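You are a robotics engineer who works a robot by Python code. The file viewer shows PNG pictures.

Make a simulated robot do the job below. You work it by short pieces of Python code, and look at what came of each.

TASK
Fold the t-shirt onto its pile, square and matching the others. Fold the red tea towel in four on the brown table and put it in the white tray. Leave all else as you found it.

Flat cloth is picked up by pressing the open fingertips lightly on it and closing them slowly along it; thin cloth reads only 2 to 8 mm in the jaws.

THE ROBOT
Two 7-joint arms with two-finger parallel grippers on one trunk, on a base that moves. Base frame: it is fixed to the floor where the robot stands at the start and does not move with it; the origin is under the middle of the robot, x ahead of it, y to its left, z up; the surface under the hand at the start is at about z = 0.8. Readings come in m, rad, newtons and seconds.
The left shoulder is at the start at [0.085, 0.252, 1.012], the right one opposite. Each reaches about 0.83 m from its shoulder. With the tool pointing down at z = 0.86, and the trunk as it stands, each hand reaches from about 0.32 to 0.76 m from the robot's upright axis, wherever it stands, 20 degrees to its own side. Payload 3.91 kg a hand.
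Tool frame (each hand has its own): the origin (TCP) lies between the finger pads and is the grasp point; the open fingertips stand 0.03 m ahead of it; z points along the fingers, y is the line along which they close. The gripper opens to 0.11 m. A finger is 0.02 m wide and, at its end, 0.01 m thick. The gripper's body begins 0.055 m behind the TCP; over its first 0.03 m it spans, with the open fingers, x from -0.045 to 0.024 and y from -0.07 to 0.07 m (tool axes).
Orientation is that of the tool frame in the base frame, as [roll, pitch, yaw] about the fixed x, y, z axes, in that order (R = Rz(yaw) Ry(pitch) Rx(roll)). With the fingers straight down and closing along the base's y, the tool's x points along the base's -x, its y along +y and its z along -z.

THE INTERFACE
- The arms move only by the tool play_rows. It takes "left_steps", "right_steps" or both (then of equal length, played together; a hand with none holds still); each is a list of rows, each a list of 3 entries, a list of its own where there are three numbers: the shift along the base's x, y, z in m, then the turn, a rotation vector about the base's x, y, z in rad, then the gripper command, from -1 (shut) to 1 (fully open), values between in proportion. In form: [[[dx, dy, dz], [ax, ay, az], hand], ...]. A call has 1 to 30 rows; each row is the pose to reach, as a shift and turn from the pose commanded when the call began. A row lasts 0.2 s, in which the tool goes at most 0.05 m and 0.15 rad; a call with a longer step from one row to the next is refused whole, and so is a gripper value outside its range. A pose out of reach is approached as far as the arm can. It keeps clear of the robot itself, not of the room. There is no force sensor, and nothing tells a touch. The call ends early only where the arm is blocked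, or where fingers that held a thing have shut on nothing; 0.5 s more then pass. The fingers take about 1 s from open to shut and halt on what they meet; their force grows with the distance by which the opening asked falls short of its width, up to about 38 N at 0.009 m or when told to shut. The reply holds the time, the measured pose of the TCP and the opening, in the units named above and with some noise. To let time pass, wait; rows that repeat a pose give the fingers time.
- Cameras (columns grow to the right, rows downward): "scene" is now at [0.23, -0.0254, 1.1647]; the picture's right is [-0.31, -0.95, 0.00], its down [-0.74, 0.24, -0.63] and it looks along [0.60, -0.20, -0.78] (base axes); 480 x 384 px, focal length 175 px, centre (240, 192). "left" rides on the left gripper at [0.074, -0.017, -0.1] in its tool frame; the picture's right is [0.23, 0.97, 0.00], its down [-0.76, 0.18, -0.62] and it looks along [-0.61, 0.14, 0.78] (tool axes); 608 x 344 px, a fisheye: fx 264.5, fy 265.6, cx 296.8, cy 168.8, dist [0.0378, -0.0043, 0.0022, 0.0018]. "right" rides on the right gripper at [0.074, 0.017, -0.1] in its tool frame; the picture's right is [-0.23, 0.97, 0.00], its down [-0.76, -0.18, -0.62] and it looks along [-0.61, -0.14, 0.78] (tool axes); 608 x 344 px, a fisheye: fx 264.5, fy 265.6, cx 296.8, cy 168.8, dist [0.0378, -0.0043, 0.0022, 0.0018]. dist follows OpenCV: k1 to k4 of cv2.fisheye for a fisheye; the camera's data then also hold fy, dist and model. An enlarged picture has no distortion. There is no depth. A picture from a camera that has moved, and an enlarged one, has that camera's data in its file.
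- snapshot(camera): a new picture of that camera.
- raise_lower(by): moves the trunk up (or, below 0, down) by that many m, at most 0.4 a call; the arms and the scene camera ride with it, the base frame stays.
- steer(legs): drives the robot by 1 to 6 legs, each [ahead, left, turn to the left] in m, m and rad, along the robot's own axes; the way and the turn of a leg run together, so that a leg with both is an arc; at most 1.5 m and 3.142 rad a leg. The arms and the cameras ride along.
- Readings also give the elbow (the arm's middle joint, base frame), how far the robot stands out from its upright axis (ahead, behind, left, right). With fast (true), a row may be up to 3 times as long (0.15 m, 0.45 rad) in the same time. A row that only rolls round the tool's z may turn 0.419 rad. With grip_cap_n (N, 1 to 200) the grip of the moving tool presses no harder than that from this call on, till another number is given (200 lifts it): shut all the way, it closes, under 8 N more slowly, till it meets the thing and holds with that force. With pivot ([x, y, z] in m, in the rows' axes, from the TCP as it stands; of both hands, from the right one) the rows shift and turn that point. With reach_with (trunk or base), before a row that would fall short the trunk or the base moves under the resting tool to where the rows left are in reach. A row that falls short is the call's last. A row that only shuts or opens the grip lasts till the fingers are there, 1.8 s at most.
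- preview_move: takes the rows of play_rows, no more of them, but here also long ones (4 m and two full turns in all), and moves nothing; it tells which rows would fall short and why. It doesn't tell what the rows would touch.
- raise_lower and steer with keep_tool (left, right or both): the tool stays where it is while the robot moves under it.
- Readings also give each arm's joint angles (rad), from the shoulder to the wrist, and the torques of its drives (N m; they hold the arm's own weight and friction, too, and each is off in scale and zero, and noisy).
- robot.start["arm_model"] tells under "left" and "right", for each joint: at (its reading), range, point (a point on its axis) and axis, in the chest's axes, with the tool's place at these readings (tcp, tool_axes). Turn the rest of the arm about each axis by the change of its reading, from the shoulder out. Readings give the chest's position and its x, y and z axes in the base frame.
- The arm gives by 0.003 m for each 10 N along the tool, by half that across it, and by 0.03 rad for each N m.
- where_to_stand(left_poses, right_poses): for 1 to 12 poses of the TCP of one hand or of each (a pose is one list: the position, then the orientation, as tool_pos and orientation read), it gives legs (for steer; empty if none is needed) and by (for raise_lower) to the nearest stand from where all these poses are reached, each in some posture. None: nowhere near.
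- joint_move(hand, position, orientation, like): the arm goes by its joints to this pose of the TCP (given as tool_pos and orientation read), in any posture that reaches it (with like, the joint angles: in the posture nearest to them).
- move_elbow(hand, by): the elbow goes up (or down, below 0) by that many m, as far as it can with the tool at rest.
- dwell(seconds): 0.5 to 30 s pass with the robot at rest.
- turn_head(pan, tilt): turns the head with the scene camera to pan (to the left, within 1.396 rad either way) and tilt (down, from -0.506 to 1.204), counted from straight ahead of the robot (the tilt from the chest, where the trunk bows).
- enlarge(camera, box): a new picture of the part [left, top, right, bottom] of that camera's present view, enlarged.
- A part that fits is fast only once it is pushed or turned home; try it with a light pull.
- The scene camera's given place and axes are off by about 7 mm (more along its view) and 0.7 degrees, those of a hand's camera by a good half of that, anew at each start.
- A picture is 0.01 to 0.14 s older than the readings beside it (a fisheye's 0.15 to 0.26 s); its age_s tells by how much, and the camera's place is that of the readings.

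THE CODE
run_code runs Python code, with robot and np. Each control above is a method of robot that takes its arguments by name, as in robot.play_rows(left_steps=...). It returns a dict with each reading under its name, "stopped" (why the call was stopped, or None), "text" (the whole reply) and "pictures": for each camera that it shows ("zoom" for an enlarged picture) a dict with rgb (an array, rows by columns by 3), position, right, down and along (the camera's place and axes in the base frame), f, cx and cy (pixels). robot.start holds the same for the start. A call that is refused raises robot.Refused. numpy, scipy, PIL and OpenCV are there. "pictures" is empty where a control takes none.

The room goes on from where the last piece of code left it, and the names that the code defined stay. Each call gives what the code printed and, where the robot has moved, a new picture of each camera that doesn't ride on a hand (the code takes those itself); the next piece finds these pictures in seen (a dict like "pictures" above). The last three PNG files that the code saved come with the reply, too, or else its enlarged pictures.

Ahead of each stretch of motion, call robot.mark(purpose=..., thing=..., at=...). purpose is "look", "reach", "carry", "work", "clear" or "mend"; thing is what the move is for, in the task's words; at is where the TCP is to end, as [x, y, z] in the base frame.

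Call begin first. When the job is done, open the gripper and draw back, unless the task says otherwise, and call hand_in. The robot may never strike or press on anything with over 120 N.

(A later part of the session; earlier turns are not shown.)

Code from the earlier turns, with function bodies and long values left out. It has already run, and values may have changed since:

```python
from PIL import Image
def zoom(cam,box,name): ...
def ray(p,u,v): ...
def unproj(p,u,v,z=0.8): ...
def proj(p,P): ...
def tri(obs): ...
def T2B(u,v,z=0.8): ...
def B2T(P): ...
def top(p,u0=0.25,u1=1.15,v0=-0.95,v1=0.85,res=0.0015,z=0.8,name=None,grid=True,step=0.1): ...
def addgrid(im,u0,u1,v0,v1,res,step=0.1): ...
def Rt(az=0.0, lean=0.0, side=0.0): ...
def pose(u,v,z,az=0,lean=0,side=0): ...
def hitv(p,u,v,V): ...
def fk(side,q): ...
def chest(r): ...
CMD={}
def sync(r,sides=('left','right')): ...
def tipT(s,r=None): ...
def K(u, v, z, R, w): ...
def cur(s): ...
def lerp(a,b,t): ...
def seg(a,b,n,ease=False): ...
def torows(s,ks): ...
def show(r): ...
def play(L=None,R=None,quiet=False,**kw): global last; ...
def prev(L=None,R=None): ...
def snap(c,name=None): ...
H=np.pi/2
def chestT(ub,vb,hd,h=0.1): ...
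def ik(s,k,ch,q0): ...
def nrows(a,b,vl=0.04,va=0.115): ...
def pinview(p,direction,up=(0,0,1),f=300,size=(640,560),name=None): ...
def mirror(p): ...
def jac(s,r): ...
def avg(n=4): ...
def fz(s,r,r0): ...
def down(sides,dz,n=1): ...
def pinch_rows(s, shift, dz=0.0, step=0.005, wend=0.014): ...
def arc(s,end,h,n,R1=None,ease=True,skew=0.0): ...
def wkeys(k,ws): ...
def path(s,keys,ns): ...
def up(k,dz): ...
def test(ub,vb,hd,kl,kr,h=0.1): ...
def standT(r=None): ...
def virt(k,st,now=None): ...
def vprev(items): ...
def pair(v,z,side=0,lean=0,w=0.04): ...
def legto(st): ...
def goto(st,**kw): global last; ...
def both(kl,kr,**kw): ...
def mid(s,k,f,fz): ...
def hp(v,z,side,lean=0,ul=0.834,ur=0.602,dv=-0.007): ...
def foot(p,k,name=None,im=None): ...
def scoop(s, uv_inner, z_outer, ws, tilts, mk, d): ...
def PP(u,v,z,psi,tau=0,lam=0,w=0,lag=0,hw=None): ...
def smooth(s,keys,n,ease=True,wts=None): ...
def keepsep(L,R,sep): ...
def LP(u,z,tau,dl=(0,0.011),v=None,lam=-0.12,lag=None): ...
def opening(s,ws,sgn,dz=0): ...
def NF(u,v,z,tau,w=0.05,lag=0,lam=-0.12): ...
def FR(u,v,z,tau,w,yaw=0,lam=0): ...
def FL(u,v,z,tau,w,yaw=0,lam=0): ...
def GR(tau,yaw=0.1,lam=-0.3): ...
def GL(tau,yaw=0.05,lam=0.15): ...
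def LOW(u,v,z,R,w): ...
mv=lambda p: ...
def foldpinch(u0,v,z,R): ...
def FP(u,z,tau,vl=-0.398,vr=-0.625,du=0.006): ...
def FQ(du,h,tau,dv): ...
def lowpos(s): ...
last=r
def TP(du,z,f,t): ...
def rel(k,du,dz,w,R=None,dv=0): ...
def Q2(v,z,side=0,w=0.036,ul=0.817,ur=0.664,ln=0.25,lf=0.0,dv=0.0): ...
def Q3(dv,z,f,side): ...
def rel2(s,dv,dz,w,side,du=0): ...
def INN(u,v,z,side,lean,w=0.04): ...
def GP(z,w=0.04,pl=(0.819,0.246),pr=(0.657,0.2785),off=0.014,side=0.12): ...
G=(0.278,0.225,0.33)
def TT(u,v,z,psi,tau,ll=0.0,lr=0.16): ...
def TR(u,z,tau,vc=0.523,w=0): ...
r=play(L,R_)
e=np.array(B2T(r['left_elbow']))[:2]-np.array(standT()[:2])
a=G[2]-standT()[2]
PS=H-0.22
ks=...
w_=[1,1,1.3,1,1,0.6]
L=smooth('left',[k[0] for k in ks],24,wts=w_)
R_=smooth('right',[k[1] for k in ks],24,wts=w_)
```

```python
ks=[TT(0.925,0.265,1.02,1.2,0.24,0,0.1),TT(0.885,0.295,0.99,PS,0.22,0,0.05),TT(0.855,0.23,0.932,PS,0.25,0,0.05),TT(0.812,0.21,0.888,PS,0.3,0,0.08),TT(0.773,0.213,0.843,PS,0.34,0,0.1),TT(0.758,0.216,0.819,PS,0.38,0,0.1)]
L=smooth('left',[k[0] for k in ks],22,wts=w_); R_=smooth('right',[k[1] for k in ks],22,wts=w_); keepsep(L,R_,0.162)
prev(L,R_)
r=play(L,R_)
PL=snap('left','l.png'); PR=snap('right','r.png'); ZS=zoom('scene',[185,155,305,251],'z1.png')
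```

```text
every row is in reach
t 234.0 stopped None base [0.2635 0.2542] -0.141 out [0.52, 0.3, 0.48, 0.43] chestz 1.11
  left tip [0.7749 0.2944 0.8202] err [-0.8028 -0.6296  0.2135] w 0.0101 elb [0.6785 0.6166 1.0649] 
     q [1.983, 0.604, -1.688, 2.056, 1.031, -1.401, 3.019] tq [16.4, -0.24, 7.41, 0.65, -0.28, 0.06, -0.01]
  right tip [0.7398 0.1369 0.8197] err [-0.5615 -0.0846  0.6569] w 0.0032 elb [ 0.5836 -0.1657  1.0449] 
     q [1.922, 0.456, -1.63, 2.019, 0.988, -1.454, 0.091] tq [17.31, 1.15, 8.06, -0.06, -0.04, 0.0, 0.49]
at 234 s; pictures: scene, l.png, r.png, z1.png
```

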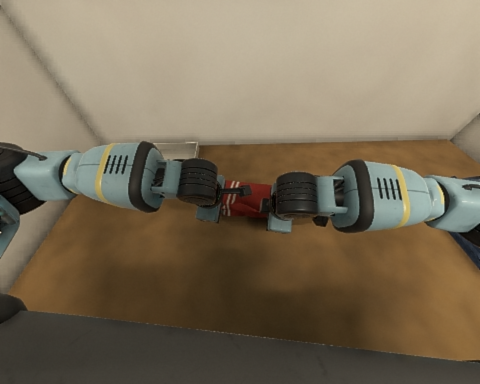

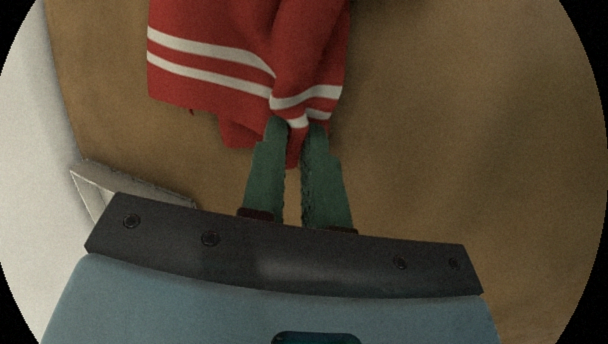

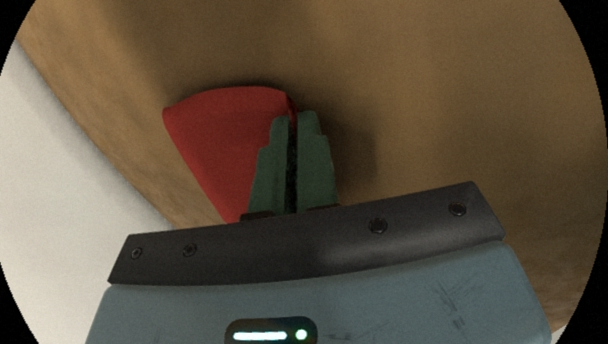

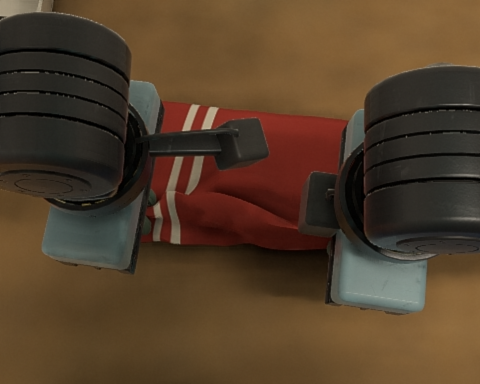

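```python
import inspect
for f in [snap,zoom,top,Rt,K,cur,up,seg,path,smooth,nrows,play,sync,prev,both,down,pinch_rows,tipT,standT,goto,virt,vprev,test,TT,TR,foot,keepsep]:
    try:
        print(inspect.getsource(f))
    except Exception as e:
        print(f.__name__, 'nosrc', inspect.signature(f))
print(INN, LOW)
ps=snap('scene','a_scene'); pl=snap('left','a_left'); pr=snap('right','a_right')
print(last['text'])
```

```text
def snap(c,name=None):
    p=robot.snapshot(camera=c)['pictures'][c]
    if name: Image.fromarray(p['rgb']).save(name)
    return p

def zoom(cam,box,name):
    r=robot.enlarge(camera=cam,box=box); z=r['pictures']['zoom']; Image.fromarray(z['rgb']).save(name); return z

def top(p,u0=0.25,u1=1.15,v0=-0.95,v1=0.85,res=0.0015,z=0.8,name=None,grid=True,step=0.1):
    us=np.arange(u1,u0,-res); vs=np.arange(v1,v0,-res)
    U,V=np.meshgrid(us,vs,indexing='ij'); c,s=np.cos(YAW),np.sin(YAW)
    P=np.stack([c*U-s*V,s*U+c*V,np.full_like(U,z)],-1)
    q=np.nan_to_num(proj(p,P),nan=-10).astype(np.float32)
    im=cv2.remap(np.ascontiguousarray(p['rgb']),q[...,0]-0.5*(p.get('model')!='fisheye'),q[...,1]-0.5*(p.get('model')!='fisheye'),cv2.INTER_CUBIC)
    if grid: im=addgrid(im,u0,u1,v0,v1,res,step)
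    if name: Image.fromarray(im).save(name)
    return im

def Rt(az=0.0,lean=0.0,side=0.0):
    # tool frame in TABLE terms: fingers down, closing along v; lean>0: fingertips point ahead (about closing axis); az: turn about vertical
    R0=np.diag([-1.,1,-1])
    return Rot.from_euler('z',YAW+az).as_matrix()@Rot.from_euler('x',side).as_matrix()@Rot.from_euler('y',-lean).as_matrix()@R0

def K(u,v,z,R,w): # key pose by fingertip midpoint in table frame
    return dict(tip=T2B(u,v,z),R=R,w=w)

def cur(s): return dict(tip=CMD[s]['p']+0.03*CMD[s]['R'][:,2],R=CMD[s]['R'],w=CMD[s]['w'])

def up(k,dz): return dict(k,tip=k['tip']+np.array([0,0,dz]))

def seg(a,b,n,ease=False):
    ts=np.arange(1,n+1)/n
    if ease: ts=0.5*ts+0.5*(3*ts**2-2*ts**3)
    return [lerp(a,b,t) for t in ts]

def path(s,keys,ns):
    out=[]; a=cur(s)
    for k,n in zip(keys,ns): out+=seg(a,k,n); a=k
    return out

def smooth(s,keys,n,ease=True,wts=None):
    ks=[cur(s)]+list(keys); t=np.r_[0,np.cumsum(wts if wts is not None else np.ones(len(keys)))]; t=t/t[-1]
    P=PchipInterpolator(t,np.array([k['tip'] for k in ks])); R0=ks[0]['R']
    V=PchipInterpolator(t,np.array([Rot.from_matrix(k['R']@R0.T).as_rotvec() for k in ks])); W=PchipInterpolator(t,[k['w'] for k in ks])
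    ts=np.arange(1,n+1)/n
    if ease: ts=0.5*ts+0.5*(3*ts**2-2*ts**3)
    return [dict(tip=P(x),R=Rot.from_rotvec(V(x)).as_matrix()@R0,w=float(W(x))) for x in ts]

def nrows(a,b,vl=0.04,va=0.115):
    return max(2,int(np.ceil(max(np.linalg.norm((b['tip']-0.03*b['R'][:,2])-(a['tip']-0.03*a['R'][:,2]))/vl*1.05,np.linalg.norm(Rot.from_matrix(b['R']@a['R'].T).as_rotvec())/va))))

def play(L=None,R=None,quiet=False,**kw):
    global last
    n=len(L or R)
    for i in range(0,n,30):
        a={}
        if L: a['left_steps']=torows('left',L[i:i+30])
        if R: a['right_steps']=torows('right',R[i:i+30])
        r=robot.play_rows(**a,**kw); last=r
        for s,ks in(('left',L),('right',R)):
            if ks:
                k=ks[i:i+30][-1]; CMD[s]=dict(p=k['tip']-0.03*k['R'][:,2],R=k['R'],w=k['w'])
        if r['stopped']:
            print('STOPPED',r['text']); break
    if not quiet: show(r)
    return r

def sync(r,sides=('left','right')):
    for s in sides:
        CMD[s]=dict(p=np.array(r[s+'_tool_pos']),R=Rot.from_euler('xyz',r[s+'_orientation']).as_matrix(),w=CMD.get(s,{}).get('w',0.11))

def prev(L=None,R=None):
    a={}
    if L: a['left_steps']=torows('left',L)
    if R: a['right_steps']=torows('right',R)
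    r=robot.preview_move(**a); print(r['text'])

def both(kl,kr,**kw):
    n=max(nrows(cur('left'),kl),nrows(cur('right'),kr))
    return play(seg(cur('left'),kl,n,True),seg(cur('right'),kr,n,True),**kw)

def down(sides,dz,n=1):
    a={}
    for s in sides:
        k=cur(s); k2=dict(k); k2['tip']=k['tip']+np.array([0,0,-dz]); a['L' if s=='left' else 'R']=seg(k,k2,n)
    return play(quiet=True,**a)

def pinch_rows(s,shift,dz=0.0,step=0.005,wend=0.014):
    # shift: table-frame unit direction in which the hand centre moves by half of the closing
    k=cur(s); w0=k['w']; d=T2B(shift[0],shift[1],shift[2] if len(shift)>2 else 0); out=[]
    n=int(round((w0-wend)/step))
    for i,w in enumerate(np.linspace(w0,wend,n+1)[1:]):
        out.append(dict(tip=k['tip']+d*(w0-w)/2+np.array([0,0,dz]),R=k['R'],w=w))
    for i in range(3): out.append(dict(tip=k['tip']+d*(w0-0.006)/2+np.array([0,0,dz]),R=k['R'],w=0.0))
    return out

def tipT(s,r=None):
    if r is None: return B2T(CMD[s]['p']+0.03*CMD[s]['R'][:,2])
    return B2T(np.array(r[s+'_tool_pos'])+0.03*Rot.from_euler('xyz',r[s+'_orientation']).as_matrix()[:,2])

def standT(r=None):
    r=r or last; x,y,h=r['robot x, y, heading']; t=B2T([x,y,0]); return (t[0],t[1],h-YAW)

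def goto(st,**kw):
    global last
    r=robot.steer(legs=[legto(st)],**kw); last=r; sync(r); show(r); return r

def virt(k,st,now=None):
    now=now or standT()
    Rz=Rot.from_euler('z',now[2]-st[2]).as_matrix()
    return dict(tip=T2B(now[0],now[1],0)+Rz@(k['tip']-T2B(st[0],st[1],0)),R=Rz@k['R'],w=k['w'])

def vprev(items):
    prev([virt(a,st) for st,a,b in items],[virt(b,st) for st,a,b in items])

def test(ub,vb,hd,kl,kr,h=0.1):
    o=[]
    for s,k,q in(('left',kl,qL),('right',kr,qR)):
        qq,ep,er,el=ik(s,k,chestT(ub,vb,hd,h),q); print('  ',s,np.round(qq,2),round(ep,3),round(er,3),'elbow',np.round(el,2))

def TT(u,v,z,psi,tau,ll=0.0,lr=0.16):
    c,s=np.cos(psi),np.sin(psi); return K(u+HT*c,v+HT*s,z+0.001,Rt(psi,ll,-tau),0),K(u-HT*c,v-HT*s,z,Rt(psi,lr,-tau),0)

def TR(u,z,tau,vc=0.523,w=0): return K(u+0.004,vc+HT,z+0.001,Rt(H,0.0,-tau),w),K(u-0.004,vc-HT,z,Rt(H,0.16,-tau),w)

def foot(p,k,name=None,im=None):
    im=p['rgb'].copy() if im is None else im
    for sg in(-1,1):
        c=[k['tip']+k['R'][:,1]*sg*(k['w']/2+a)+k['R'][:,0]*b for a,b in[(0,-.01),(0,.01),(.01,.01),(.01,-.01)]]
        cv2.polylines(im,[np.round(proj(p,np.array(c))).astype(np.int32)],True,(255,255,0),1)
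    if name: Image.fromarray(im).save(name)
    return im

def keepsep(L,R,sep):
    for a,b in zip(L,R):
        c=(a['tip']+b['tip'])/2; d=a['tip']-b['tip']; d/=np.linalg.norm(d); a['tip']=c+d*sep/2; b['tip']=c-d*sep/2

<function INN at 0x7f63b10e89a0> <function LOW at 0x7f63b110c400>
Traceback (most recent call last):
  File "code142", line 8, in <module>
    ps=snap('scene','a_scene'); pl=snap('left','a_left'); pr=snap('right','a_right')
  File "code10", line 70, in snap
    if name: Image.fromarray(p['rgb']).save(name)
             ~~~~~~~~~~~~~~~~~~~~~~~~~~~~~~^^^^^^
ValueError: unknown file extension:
at 234 s; pictures: none, as the robot has not moved
```

```python
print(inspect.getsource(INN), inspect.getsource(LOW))
ps=snap('scene','a_scene.png'); pl=snap('left','a_left.png'); pr=snap('right','a_right.png')
print(last['text'])
```

```text
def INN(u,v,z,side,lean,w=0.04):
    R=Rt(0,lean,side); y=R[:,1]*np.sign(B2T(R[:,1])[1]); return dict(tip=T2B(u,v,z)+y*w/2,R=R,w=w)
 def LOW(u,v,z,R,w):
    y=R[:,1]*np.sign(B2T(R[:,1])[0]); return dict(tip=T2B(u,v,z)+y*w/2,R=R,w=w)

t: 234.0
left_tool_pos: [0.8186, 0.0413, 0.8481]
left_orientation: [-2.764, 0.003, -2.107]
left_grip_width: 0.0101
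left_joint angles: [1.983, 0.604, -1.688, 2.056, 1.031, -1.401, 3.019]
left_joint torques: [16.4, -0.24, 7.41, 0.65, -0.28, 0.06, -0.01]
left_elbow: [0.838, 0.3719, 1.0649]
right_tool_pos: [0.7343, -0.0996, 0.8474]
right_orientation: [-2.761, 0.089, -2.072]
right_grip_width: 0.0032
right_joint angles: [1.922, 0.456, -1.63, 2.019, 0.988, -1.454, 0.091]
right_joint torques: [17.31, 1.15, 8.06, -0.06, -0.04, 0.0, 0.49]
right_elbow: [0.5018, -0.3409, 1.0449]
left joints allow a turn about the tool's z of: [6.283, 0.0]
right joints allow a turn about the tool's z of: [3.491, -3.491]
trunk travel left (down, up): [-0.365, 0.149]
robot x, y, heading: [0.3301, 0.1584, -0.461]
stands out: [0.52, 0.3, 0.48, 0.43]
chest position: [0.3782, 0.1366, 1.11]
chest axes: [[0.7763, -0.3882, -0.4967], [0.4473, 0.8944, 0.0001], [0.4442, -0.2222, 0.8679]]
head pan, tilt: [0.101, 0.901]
at 234 s; pictures: a_scene.png, a_left.png, a_right.png
```

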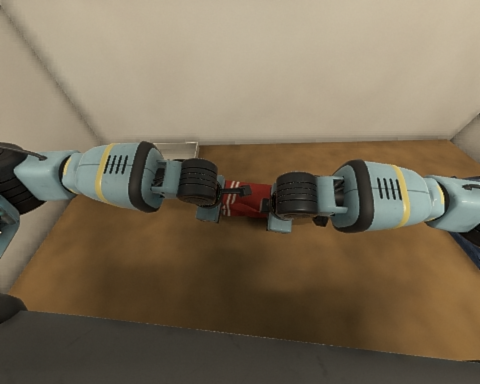

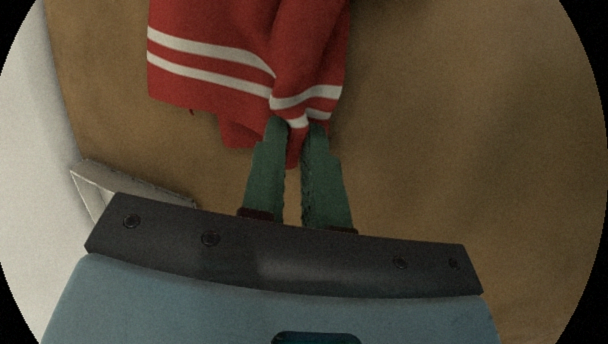

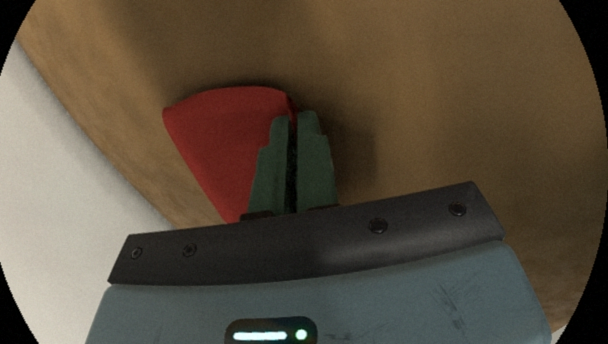

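```python
z1=zoom('scene',[190,160,310,256],'z1.png'); z2=zoom('left',[120,0,400,200],'z2.png'); z3=zoom('right',[130,60,380,250],'z3.png')
for s in('left','right'):
    k=cur(s); print(s,B2T(k['tip']).round(3),[B2T(k['R'][:,i]).round(2) for i in range(3)])
```

```text
left [0.776 0.295 0.82 ] [array([-0.22, -0.98,  0.  ]), array([-0.91,  0.2 , -0.37]), array([ 0.36, -0.08, -0.93])]
right [0.74  0.137 0.819] [array([-0.18, -0.98, -0.09]), array([-0.91,  0.2 , -0.37]), array([ 0.38,  0.02, -0.92])]
at 234 s; pictures: z1.png, z2.png, z3.png
```

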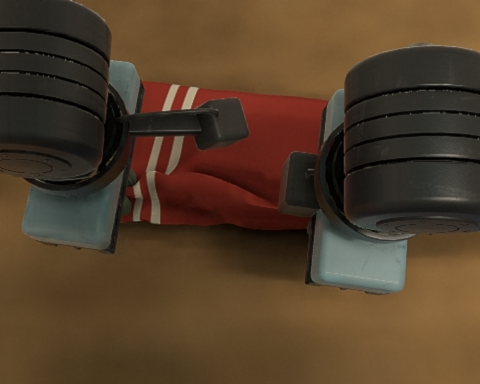

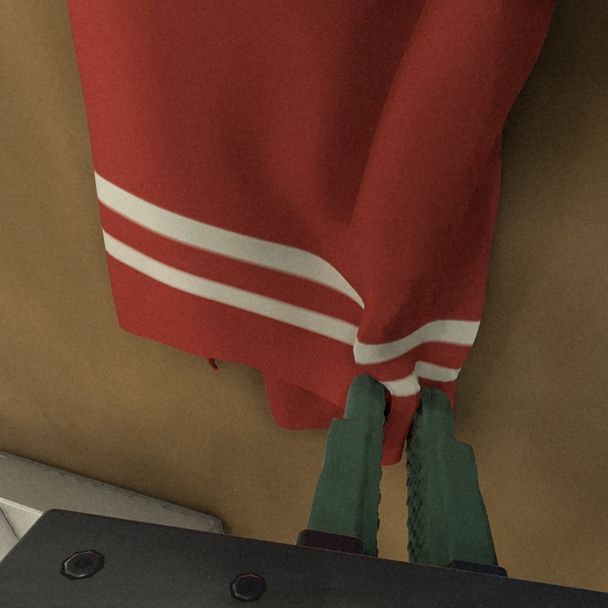

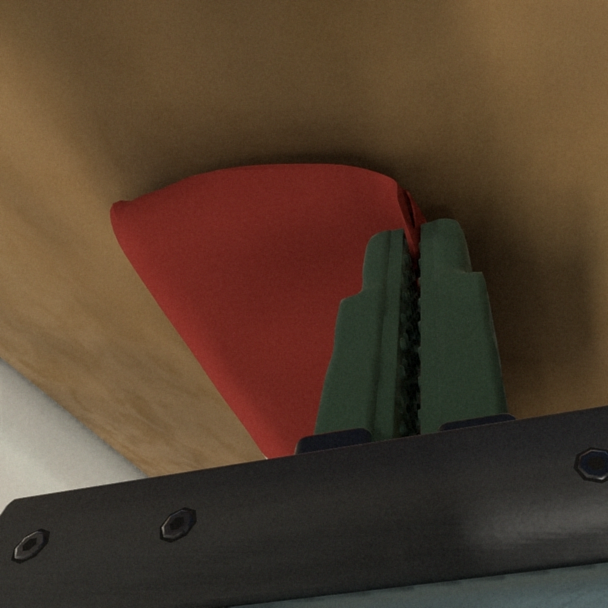

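```python
sync(last); CMD['left']['w']=0.0; CMD['right']['w']=0.0
l0=cur('left'); r0=cur('right')
def opn(k,w,w0,dz):
    return dict(tip=k['tip']+k['R'][:,1]*(w-w0)/2*0.6+np.array([0,0,dz]),R=k['R'],w=w)
l1=opn(l0,0.032,0.010,0.005); r1=opn(r0,0.028,0.003,0.003)
l2=dict(l1,tip=l1['tip']+T2B(-0.008,0,0.045),R=Rt(H-0.30,0,-0.33)); r2=dict(r1,tip=r1['tip']+T2B(-0.012,0,0.045))
l3=K(0.74,0.40,0.97,Rt(0.35,0.25,0.0),0.045); r3=K(0.66,-0.06,0.97,Rt(0.5,0.25,0.0),0.045)
L=seg(dict(l0,w=0.012),l1,3)+[l1]; R=seg(dict(r0,w=0.008),r1,3)+[r1]
sv=dict(CMD)
CMD['left']=dict(p=l1['tip']-0.03*l1['R'][:,2],R=l1['R'],w=l1['w']); CMD['right']=dict(p=r1['tip']-0.03*r1['R'][:,2],R=r1['R'],w=r1['w'])
L+=smooth('left',[l2,l3],16,wts=[1,3]); R+=smooth('right',[r2,r3],16,wts=[1,3])
CMD.update(sv)
prev(L,R)
st=standT(); print(st)
qL=np.array(last['left_joint angles']); qR=np.array(last['right_joint angles'])
test(*st,l3,r3)
```

```text
every row is in reach
(np.float64(0.26351526830742067), np.float64(0.25419731188363914), -0.14100000000000001)
   left [ 2.27  0.84 -1.52  2.19  1.54 -1.72  1.83] 0.0 0.0 elbow [0.64 0.68 1.15]
   right [ 2.12  1.15 -1.34  2.24  1.64 -1.54  0.46] 0.0 0.0 elbow [ 0.42 -0.32  1.12]
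at 234 s; pictures: scene
```

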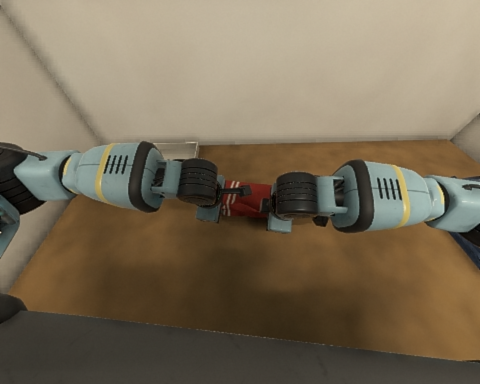

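```python
print(B2T(ps['position']))
for c in [(0.80,0.38,0.94),(0.82,0.40,0.94),(0.80,0.36,0.96)]:
    test(*st,K(*c,Rt(0.35,0.25,0.0),0.045),r3)
```

```text
[0.4698 0.2346 1.2575]
   left [ 2.22  0.74 -1.59  1.97  1.44 -1.63  1.71] 0.0 0.0 elbow [0.66 0.66 1.14]
   right [ 2.12  1.15 -1.34  2.24  1.64 -1.54  0.46] 0.0 0.0 elbow [ 0.42 -0.32  1.12]
   left [ 2.22  0.77 -1.59  1.91  1.43 -1.62  1.62] 0.0 0.0 elbow [0.65 0.67 1.14]
   right [ 2.12  1.15 -1.34  2.24  1.64 -1.54  0.46] 0.0 0.0 elbow [ 0.42 -0.32  1.12]
   left [ 2.24  0.68 -1.56  1.93  1.48 -1.68  1.73] 0.0 0.0 elbow [0.67 0.64 1.15]
   right [ 2.12  1.15 -1.34  2.24  1.64 -1.54  0.46] 0.0 0.0 elbow [ 0.42 -0.32  1.12]
at 234 s; pictures: none, as the robot has not moved
```

```python
l3=K(0.80,0.38,0.94,Rt(0.35,0.25,0.0),0.045); r3=K(0.68,-0.04,0.94,Rt(0.5,0.25,0.0),0.045)
L=seg(dict(l0,w=0.012),l1,3)+[l1]; R=seg(dict(r0,w=0.008),r1,3)+[r1]
sv=dict(CMD)
CMD['left']=dict(p=l1['tip']-0.03*l1['R'][:,2],R=l1['R'],w=l1['w']); CMD['right']=dict(p=r1['tip']-0.03*r1['R'][:,2],R=r1['R'],w=r1['w'])
L+=smooth('left',[l2,l3],15,wts=[1,3]); R+=smooth('right',[r2,r3],15,wts=[1,3])
CMD.update(sv)
prev(L,R)
robot.mark(purpose='clear',thing='red tea towel',at=list(map(float,l3['tip']-0.03*l3['R'][:,2])))
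r=play(L,R)
ps=snap('scene'); pl=snap('left','a_left.png'); pr=snap('right','a_right.png')
z1=zoom('scene',[190,160,310,256],'z1.png')
```

```text
every row is in reach
t 238.4 stopped None base [0.2635 0.2543] -0.141 out [0.54, 0.3, 0.52, 0.6] chestz 1.1111
  left tip [0.8006 0.3806 0.9404] err [0.5677 0.5777 0.3887] w 0.0451 elb [0.6597 0.657  1.1359] 
     q [2.22, 0.735, -1.573, 1.957, 1.452, -1.649, 1.698] tq [16.49, -0.31, 7.46, -0.62, -0.21, 0.03, 0.06]
  right tip [ 0.6802 -0.0402  0.9395] err [ 0.1641 -0.2335 -0.4968] w 0.0434 elb [ 0.4438 -0.3028  1.0931] 
     q [1.998, 1.056, -1.292, 2.194, 1.538, -1.541, 0.487] tq [14.23, 1.78, 7.84, -1.0, 0.17, 0.29, 0.61]
at 238 s; pictures: scene, a_left.png, a_right.png, z1.png
```

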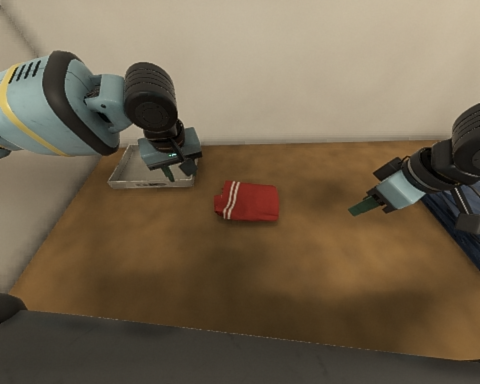

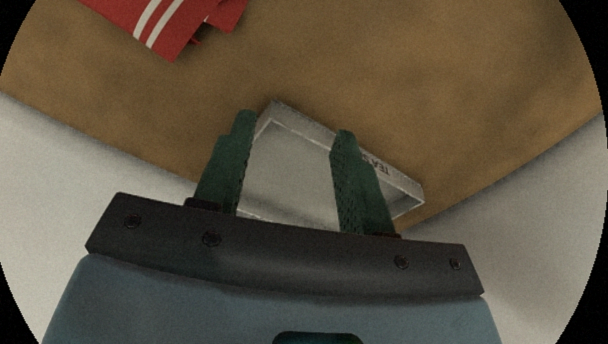

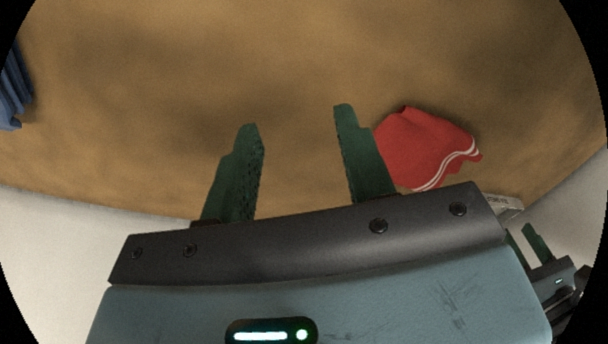

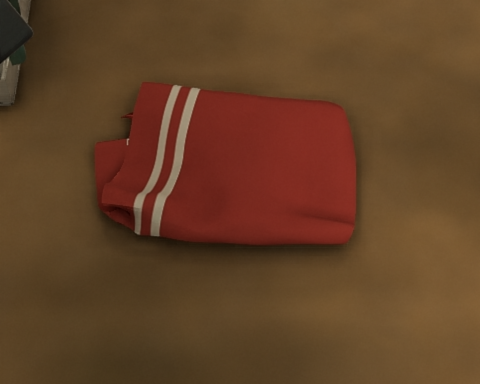

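```python
zs=zoom('scene',[208,168,288,232],'z1.png'); zl=zoom('left',[110,0,270,90],'z2.png'); zr=zoom('right',[360,90,500,200],'z3.png')
```

```text
at 238 s; pictures: z1.png, z2.png, z3.png
```

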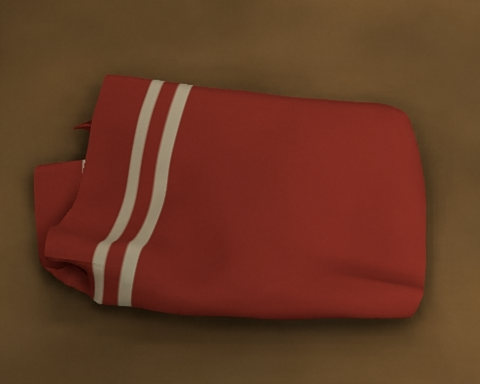

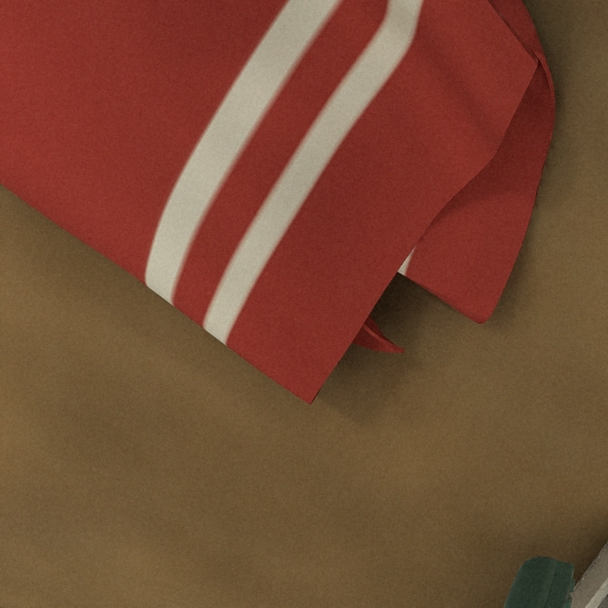

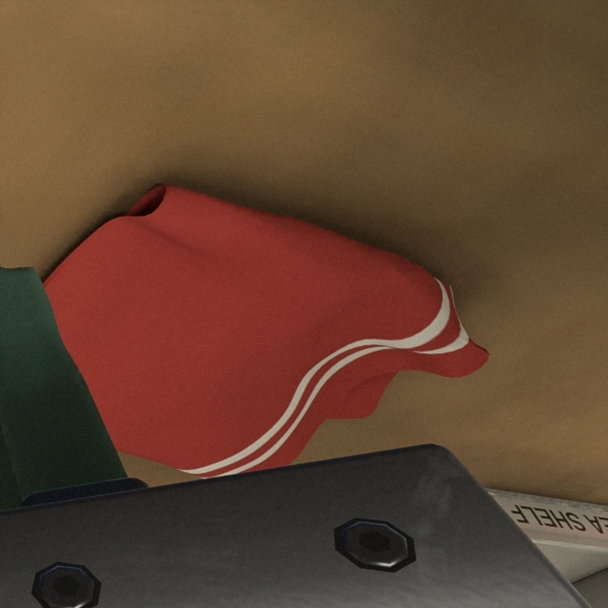

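```python
im=top(zs,0.68,0.96,0.05,0.40,0.0004,0.808,'t1.png',step=0.05)
```

```text
at 238 s; pictures: t1.png
```

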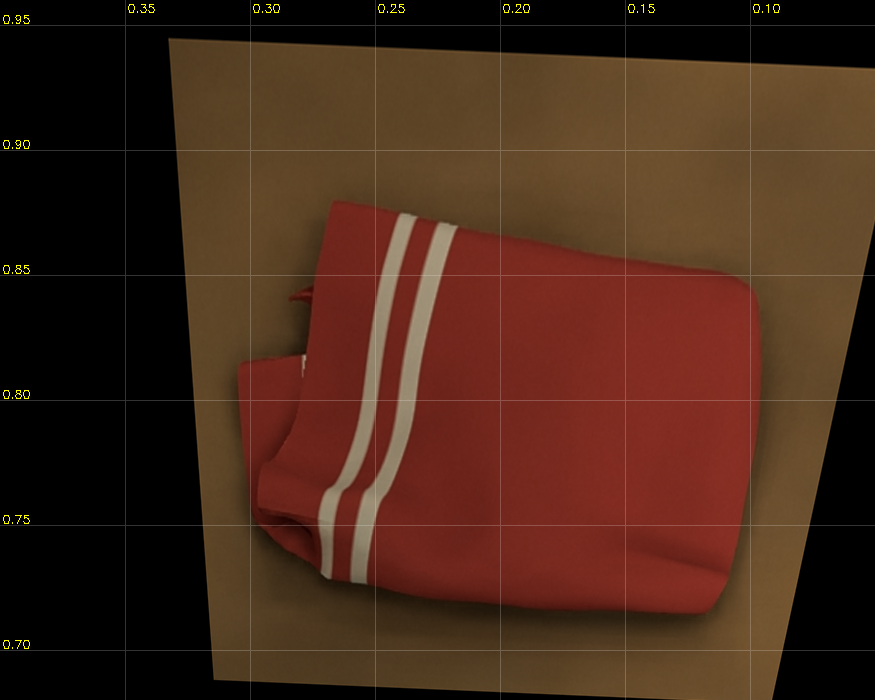

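```python
def vcam(s,k,like):
    R=k['R']; p=k['tip']-0.03*R[:,2]; sg=1 if s=='right' else -1
    d=dict(like); d['position']=p+R@np.array([0.074,0.017*sg,-0.1])
    d['right']=R@np.array([-0.23*sg,0.97,0]); d['down']=R@np.array([-0.76,-0.18*sg,-0.62]); d['along']=R@np.array([-0.61,-0.14*sg,0.78]); return d
pts=np.array([T2B(*p) for p in [(0.715,0.117,0.81),(0.85,0.10,0.81),(0.88,0.27,0.81),(0.73,0.28,0.81),(0.72,0.2,0.85),(0.86,0.2,0.85),(0.72,0.2,1.0),(0.86,0.2,1.0)]])
qL=np.array(last['left_joint angles']); qR=np.array(last['right_joint angles']); st=standT()
lp=K(0.785,0.118,0.86,Rt(-0.14,0.15,0.2),0.045)
for kr in [K(0.72,-0.10,0.90,Rt(0.9,0.5,0),0.02),K(0.72,-0.08,0.90,Rt(0.9,0.8,0),0.02),K(0.70,-0.07,0.88,Rt(0.6,0.8,0),0.02),K(0.74,-0.07,0.88,Rt(0.5,0.7,0.3),0.02),K(0.76,-0.07,0.90,Rt(0.3,0.5,0.6),0.02)]:
    c=vcam('right',kr,pr); print(B2T(c['position']).round(3), proj(c,pts).round(0).tolist()); test(*st,lp,kr)
# heights by triangulation scene/right/left
print('corner top far',B2T(tri([(zs,108,76),(zl,312,403)])[0]) if isinstance(tri([(zs,108,76),(zl,312,403)]),tuple) else tri([(zs,108,76),(zl,312,403)]))
```

```text
[ 0.628 -0.189  0.979] [[420.0, 117.0], [337.0, 156.0], [380.0, 180.0], [449.0, 151.0], [447.0, 160.0], [374.0, 191.0], [474.0, 260.0], [390.0, 277.0]]
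   left [ 2.08 -0.12 -1.68  1.2   1.41 -1.63  1.31] 0.0 0.0 elbow [0.68 0.38 1.1 ]
   right [ 1.8   1.25 -1.28  1.99  1.66 -1.15 -0.34] 0.0 0.0 elbow [ 0.38 -0.33  1.08]
[ 0.617 -0.183  0.937] [[406.0, 70.0], [318.0, 105.0], [364.0, 121.0], [436.0, 97.0], [433.0, 111.0], [357.0, 136.0], [454.0, 214.0], [373.0, 223.0]]
   left [ 2.08 -0.12 -1.68  1.2   1.41 -1.63  1.31] 0.0 0.0 elbow [0.68 0.38 1.1 ]
   right [ 1.68  1.37 -1.29  2.05  1.82 -0.78 -0.53] 0.0 0.0 elbow [ 0.34 -0.33  1.08]
[ 0.571 -0.138  0.917] [[434.0, 71.0], [352.0, 111.0], [412.0, 119.0], [483.0, 91.0], [474.0, 111.0], [400.0, 138.0], [496.0, 226.0], [416.0, 228.0]]
   left [ 2.08 -0.12 -1.68  1.2   1.41 -1.63  1.31] 0.0 0.0 elbow [0.68 0.38 1.1 ]
   right [ 1.72  1.43 -1.45  2.29  1.23 -0.64  0.2 ] 0.0 0.0 elbow [ 0.32 -0.34  1.08]
[ 0.616 -0.136  0.934] [[434.0, 19.0], [364.0, 97.0], [424.0, 92.0], [484.0, 34.0], [486.0, 51.0], [420.0, 112.0], [554.0, 160.0], [469.0, 199.0]]
   left [ 2.08 -0.12 -1.68  1.2   1.41 -1.63  1.31] 0.0 0.0 elbow [0.68 0.38 1.1 ]
   right [ 1.68  1.28 -1.31  2.03  1.65 -0.78  0.1 ] 0.0 0.0 elbow [ 0.37 -0.33  1.06]
[ 0.647 -0.137  0.974] [[382.0, -29.0], [352.0, 76.0], [411.0, 59.0], [441.0, -23.0], [446.0, -16.0], [414.0, 74.0], [559.0, 53.0], [496.0, 137.0]]
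   left [ 2.08 -0.12 -1.68  1.2   1.41 -1.63  1.31] 0.0 0.0 elbow [0.68 0.38 1.1 ]
   right [ 1.67  1.16 -1.19  1.8   1.92 -1.01  0.19] 0.0 0.0 elbow [ 0.4  -0.32  1.05]
corner top far [0.9296 0.2676 0.7616]
at 238 s; pictures: none, as the robot has not moved
```

```python
print([np.round(j['range'],2).tolist() for j in robot.start['arm_model']['left']['joints']] if 'joints' in robot.start['arm_model']['left'] else robot.start['arm_model']['left'])
kr=K(0.70,-0.07,0.88,Rt(0.6,0.8,0),0.02)
def tl(st,k):
    qq,ep,er,el=ik('left',k,chestT(*st,0.1),qL); print(np.round(st,2),B2T(k['tip']).round(2),np.round(qq,2),round(ep,3),round(er,3),'elbow',np.round(el,2))
tl(st,K(0.785,0.118,0.805,Rt(-0.14,0.0,0.2),0.045))
tl(st,K(0.785,0.118,0.86,Rt(-0.14,0.0,0.2),0.045))
tl(st,K(0.80,0.28,1.03,Rt(-0.1,0.0,0.0),0.0))
tl(st,K(0.80,0.28,1.03,Rt(-0.1,0.5,0.0),0.0))
tl(st,K(0.80,0.28,1.03,Rt(-0.1,0.0,0.5),0.0))
for s2 in [st,(0.28,0.254,0.0),(0.28,0.22,0.1),(0.28,0.22,0.3)]:
    for k in [K(0.975,0.62,1.05,Rt(0,0.0,0.0),0),K(0.975,0.62,1.05,Rt(0,0.0,0.6),0),K(0.975,0.61,1.0,Rt(0,0.0,0.6),0),K(0.975,0.53,0.91,Rt(0,0.0,0.6),0),K(0.975,0.45,0.82,Rt(0,0.0,0.6),0)]:
        tl(s2,k)
```

```text
{'at': [2.68344, 1.29137, -1.66941, 2.30034, 1.92353, -1.76488, 1.0383], 'range': [[-1.15192, 2.96706], [-0.40143, 2.56563], [-2.56563, 2.56563], [0.03491, 2.51327], [-2.86234, 2.86234], [-2.00713, 2.00713], [-3.00197, 3.00197]], 'point': [[0.02, 0.182, 0.0], [0.02, 0.252, 0.0], [0.0322, 0.348, 0.0247], [0.0759, 0.5637, 0.1068], [0.1184, 0.4966, 0.1721], [0.181, 0.32, 0.2644], [0.2129, 0.3204, 0.2196]], 'axis': [[0.0, -1.0, 0.0], [-0.8969, 0.0, 0.4422], [-0.122, -0.9612, -0.2474], [0.8507, 0.0272, -0.525], [-0.2998, 0.8453, -0.4421], [-0.6991, -0.5101, -0.5011], [-0.5791, -0.0072, 0.8152]], 'slides': [False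, False, False, False, False, False, False], 'tcp': [0.291, 0.3213, 0.1095], 'tool_axes': [[-0.8152, -0.0028, -0.5791], [-0.0065, 1.0, 0.0043], [0.5791, 0.0072, -0.8152]]}
[ 0.26  0.25 -0.14] [0.78 0.12 0.8 ] [ 1.97 -0.18 -1.68  0.98  1.45 -1.62  1.18] 0.0 0.0 elbow [0.67 0.36 1.06]
[ 0.26  0.25 -0.14] [0.78 0.12 0.86] [ 2.06 -0.16 -1.63  1.02  1.5  -1.69  1.19] 0.0 0.0 elbow [0.68 0.37 1.09]
[ 0.26  0.25 -0.14] [0.8  0.28 1.03] [ 2.28  0.42 -1.42  1.53  1.75 -1.81  1.19] 0.0 0.0 elbow [0.69 0.56 1.17]
[ 0.26  0.25 -0.14] [0.8  0.28 1.03] [ 2.36  0.54 -1.51  1.98  1.37 -1.61  1.47] 0.0 0.0 elbow [0.68 0.6  1.19]
[ 0.26  0.25 -0.14] [0.8  0.28 1.03] [ 2.47  0.13 -1.77  1.33  1.78 -1.99  1.16] 0.0 0.0 elbow [0.68 0.46 1.23]
[ 0.26  0.25 -0.14] [0.98 0.62 1.05] [ 2.35  0.5  -1.55  0.35  1.51 -1.85 -0.02] 0.0 0.0 elbow [0.68 0.58 1.19]
[ 0.26  0.25 -0.14] [0.98 0.62 1.05] [ 2.39  0.48 -1.86  0.73  1.28 -1.86  0.25] 0.0 0.0 elbow [0.68 0.58 1.19]
[ 0.26  0.25 -0.14] [0.97 0.61 1.  ] [ 2.32  0.5  -1.86  0.82  1.28 -1.82  0.35] 0.0 0.0 elbow [0.68 0.59 1.17]
[ 0.26  0.25 -0.14] [0.97 0.53 0.91] [ 2.17  0.37 -1.86  0.8   1.29 -1.76  0.53] 0.0 0.0 elbow [0.7  0.54 1.12]
[ 0.26  0.25 -0.14] [0.97 0.45 0.82] [ 1.98  0.07 -1.85  0.44  1.27 -1.65  0.53] 0.0 0.0 elbow [0.7  0.44 1.06]
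[0.28 0.25 0.  ] [0.98 0.62 1.05] [ 2.34  0.27 -1.53  0.19  1.51 -1.8  -0.08] 0.007 0.033 elbow [0.67 0.56 1.19]
[0.28 0.25 0.  ] [0.98 0.62 1.05] [ 2.34  0.19 -1.84  0.45  1.27 -1.82  0.13] 0.0 0.0 elbow [0.67 0.54 1.18]
[0.28 0.25 0.  ] [0.97 0.61 1.  ] [ 2.28  0.24 -1.84  0.59  1.28 -1.78  0.26] 0.0 0.0 elbow [0.68 0.56 1.16]
[0.28 0.25 0.  ] [0.97 0.53 0.91] [ 2.13  0.09 -1.84  0.54  1.28 -1.73  0.41] 0.0 0.0 elbow [0.68 0.51 1.11]
[0.28 0.25 0.  ] [0.97 0.45 0.82] [ 1.94 -0.19 -1.83  0.19  1.21 -1.59  0.41] 0.008 0.039 elbow [0.67 0.41 1.05]
[0.28 0.22 0.1 ] [0.98 0.62 1.05] [ 2.33  0.2  -1.55  0.19  1.53 -1.72 -0.12] 0.023 0.107 elbow [0.64 0.55 1.19]
[0.28 0.22 0.1 ] [0.98 0.62 1.05] [ 2.3   0.02 -1.8   0.19  1.22 -1.7  -0.04] 0.01 0.049 elbow [0.65 0.49 1.17]
[0.28 0.22 0.1 ] [0.97 0.61 1.  ] [ 2.22  0.   -1.82  0.19  1.23 -1.66  0.02] 0.006 0.03 elbow [0.66 0.48 1.14]
[0.28 0.22 0.1 ] [0.97 0.53 0.91] [ 2.08 -0.12 -1.82  0.19  1.23 -1.62  0.2 ] 0.006 0.029 elbow [0.66 0.44 1.1 ]
[0.28 0.22 0.1 ] [0.97 0.45 0.82] [ 1.94 -0.24 -1.82  0.19  1.18 -1.52  0.37] 0.017 0.082 elbow [0.65 0.4  1.05]
[0.28 0.22 0.3 ] [0.98 0.62 1.05] [ 2.32 -0.01 -1.58  0.19  1.6  -1.57 -0.1 ] 0.048 0.23 elbow [0.59 0.54 1.18]
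[0.28 0.22 0.3 ] [0.98 0.62 1.05] [ 2.28 -0.19 -1.7   0.19  1.14 -1.57 -0.03] 0.037 0.177 elbow [0.6  0.49 1.17]
[0.28 0.22 0.3 ] [0.97 0.61 1.  ] [ 2.21 -0.2  -1.72  0.19  1.15 -1.54  0.02] 0.034 0.159 elbow [0.6  0.48 1.14]
[0.28 0.22 0.3 ] [0.97 0.53 0.91] [ 2.08 -0.32 -1.77  0.19  1.16 -1.49  0.19] 0.034 0.159 elbow [0.6  0.45 1.1 ]
[0.28 0.22 0.3 ] [0.97 0.45 0.82] [ 1.91 -0.38 -1.58  0.26  0.9  -1.44  0.36] 0.045 0.21 elbow [0.6  0.42 1.06]
at 238 s; pictures: none, as the robot has not moved
```

```python
kl=K(0.795,0.122,0.86,Rt(-0.14,0.0,0.2),0.05)
kr=K(0.70,-0.08,0.88,Rt(0.6,0.8,0),0.02)
n=max(nrows(cur('left'),kl),nrows(cur('right'),kr))+2
L=seg(cur('left'),kl,n,True); R=seg(cur('right'),kr,n,True); prev(L,R)
robot.mark(purpose='reach',thing='red tea towel',at=list(map(float,kl['tip']-0.03*kl['R'][:,2])))
r=play(L,R)
pl=snap('left'); pr=snap('right','a_right.png')
k=dict(kl,tip=T2B(0.795,0.122,0.807)); foot(pl,k,'a_left.png')
zr=zoom('right',[320,20,520,170],'z3.png')
```

```text
every row is in reach
t 240.9 stopped None base [0.2635 0.2542] -0.141 out [0.59, 0.3, 0.32, 0.65] chestz 1.1108
  left tip [0.7958 0.1224 0.8595] err [ 0.7676  0.3521 -0.5039] w 0.0511 elb [0.6764 0.3653 1.0939] 
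     q [2.075, -0.168, -1.642, 0.977, 1.522, -1.689, 1.15] tq [19.36, -0.53, 5.54, -0.09, -0.13, -0.03, -0.04]
  right tip [ 0.7    -0.0801  0.8793] err [-0.0275 -0.1053 -0.7365] w 0.0213 elb [ 0.3139 -0.3364  1.078 ] 
     q [1.639, 1.454, -1.339, 2.265, 1.3, -0.641, 0.127] tq [9.39, 5.8, 8.21, 0.41, 0.05, 0.8, 0.62]
at 241 s; pictures: scene, a_right.png, a_left.png, z3.png
```

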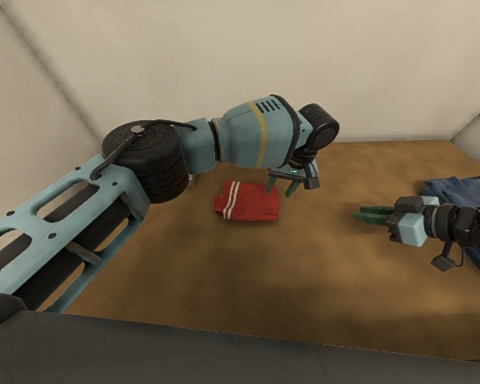

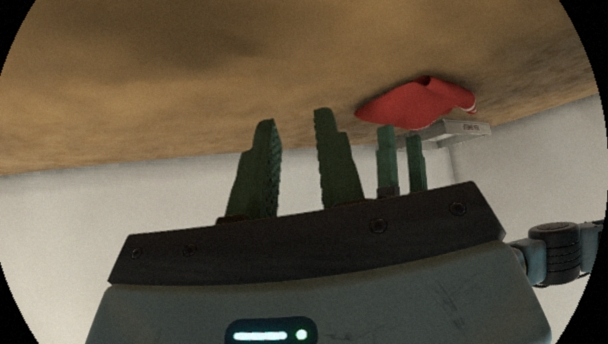

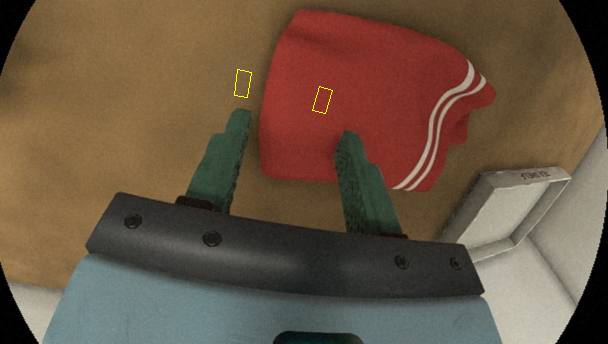

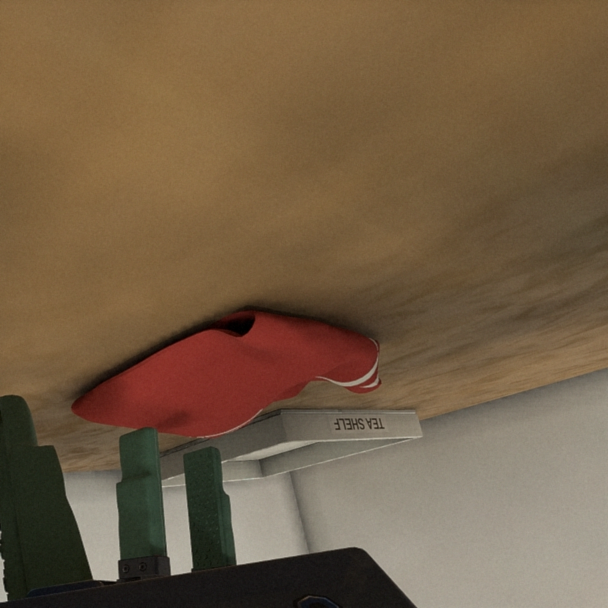

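```python
zr=zoom('right',[345,55,495,145],'z3.png')
im=np.array(Image.open('z3.png'))[::-1,::-1]; im=np.clip((im/255.)**0.6*255*1.1,0,255).astype(np.uint8); Image.fromarray(im).save('z3.png')
zr2=zoom('right',[390,60,460,110],'z2.png')
im=np.array(Image.open('z2.png'))[::-1,::-1]; im=np.clip((im/255.)**0.6*255*1.1,0,255).astype(np.uint8); Image.fromarray(im).save('z2.png')
zl=zoom('left',[240,0,510,210],'z1.png')
```

```text
at 241 s; pictures: z3.png, z2.png, z1.png
```

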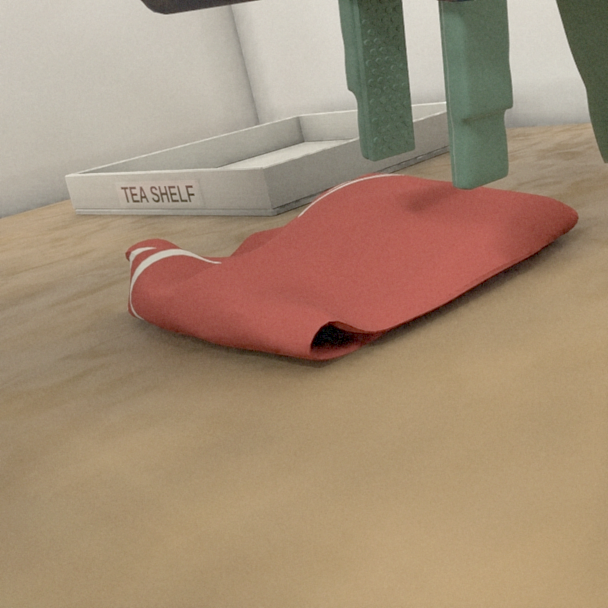

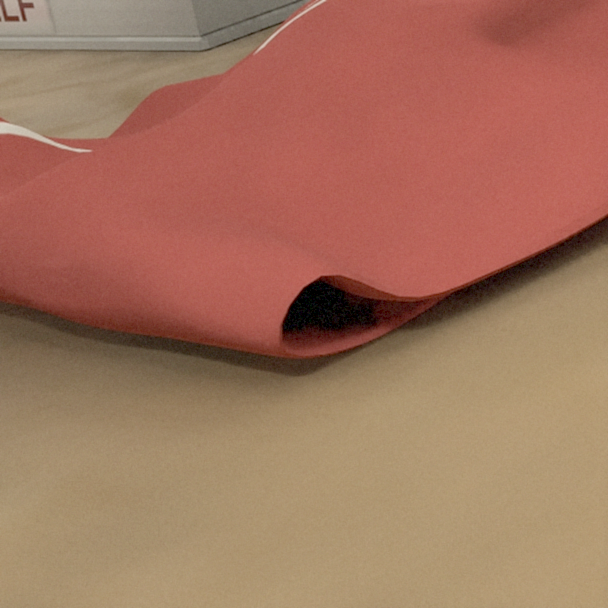

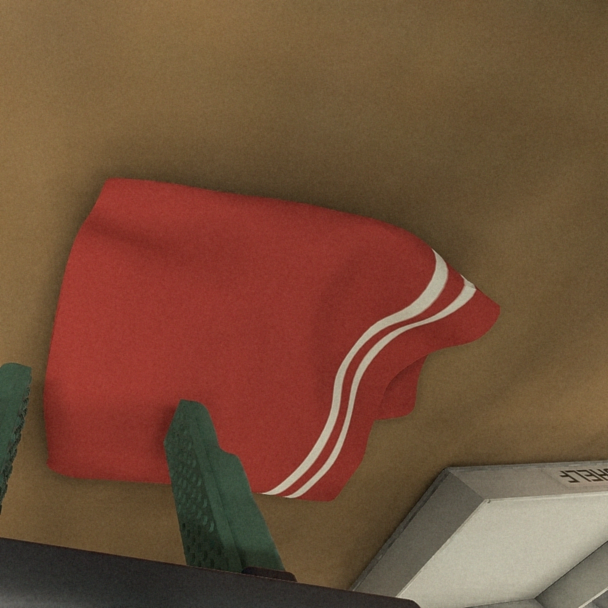

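```python
for nm,obs in [('A',[(zr,29,389),(zl,50,470),(zs,405,112)]),('A rl',[(zr,29,389),(zl,50,470)]),('A rs',[(zr,29,389),(zs,405,112)]),('near corner',[(zr,607-318,607-328),(zl,106,181),(zs,418,312)]),('curl',[(zr,607-127,607-252),(zl,499,308),(zs,46,255)])]:
    X,e=tri(obs); print(nm,B2T(X).round(4),e)
zl2=zoom('left',[245,120,335,200],'z1.png')
zr3=zoom('right',[345,90,405,140],'z2.png')
im=np.array(Image.open('z2.png'))[::-1,::-1]; im=np.clip((im/255.)**0.6*255*1.1,0,255).astype(np.uint8); Image.fromarray(im).save('z2.png')
im=top(zl,0.68,0.96,0.05,0.40,0.0004,0.81,'t1.png',step=0.05)
```

```text
A [0.8548 0.1018 0.8133] [np.float64(0.0032), np.float64(0.0118), np.float64(0.0119)]
A rl [0.8707 0.1097 0.8088] [np.float64(0.0014), np.float64(0.0014)]
A rs [0.8475 0.0964 0.8117] [np.float64(0.0052), np.float64(0.0052)]
near corner [0.7285 0.119  0.8154] [np.float64(0.0062), np.float64(0.0098), np.float64(0.014)]
curl [0.7587 0.2958 0.8323] [np.float64(0.0036), np.float64(0.0111), np.float64(0.0137)]
at 241 s; pictures: z1.png, z2.png, t1.png
```

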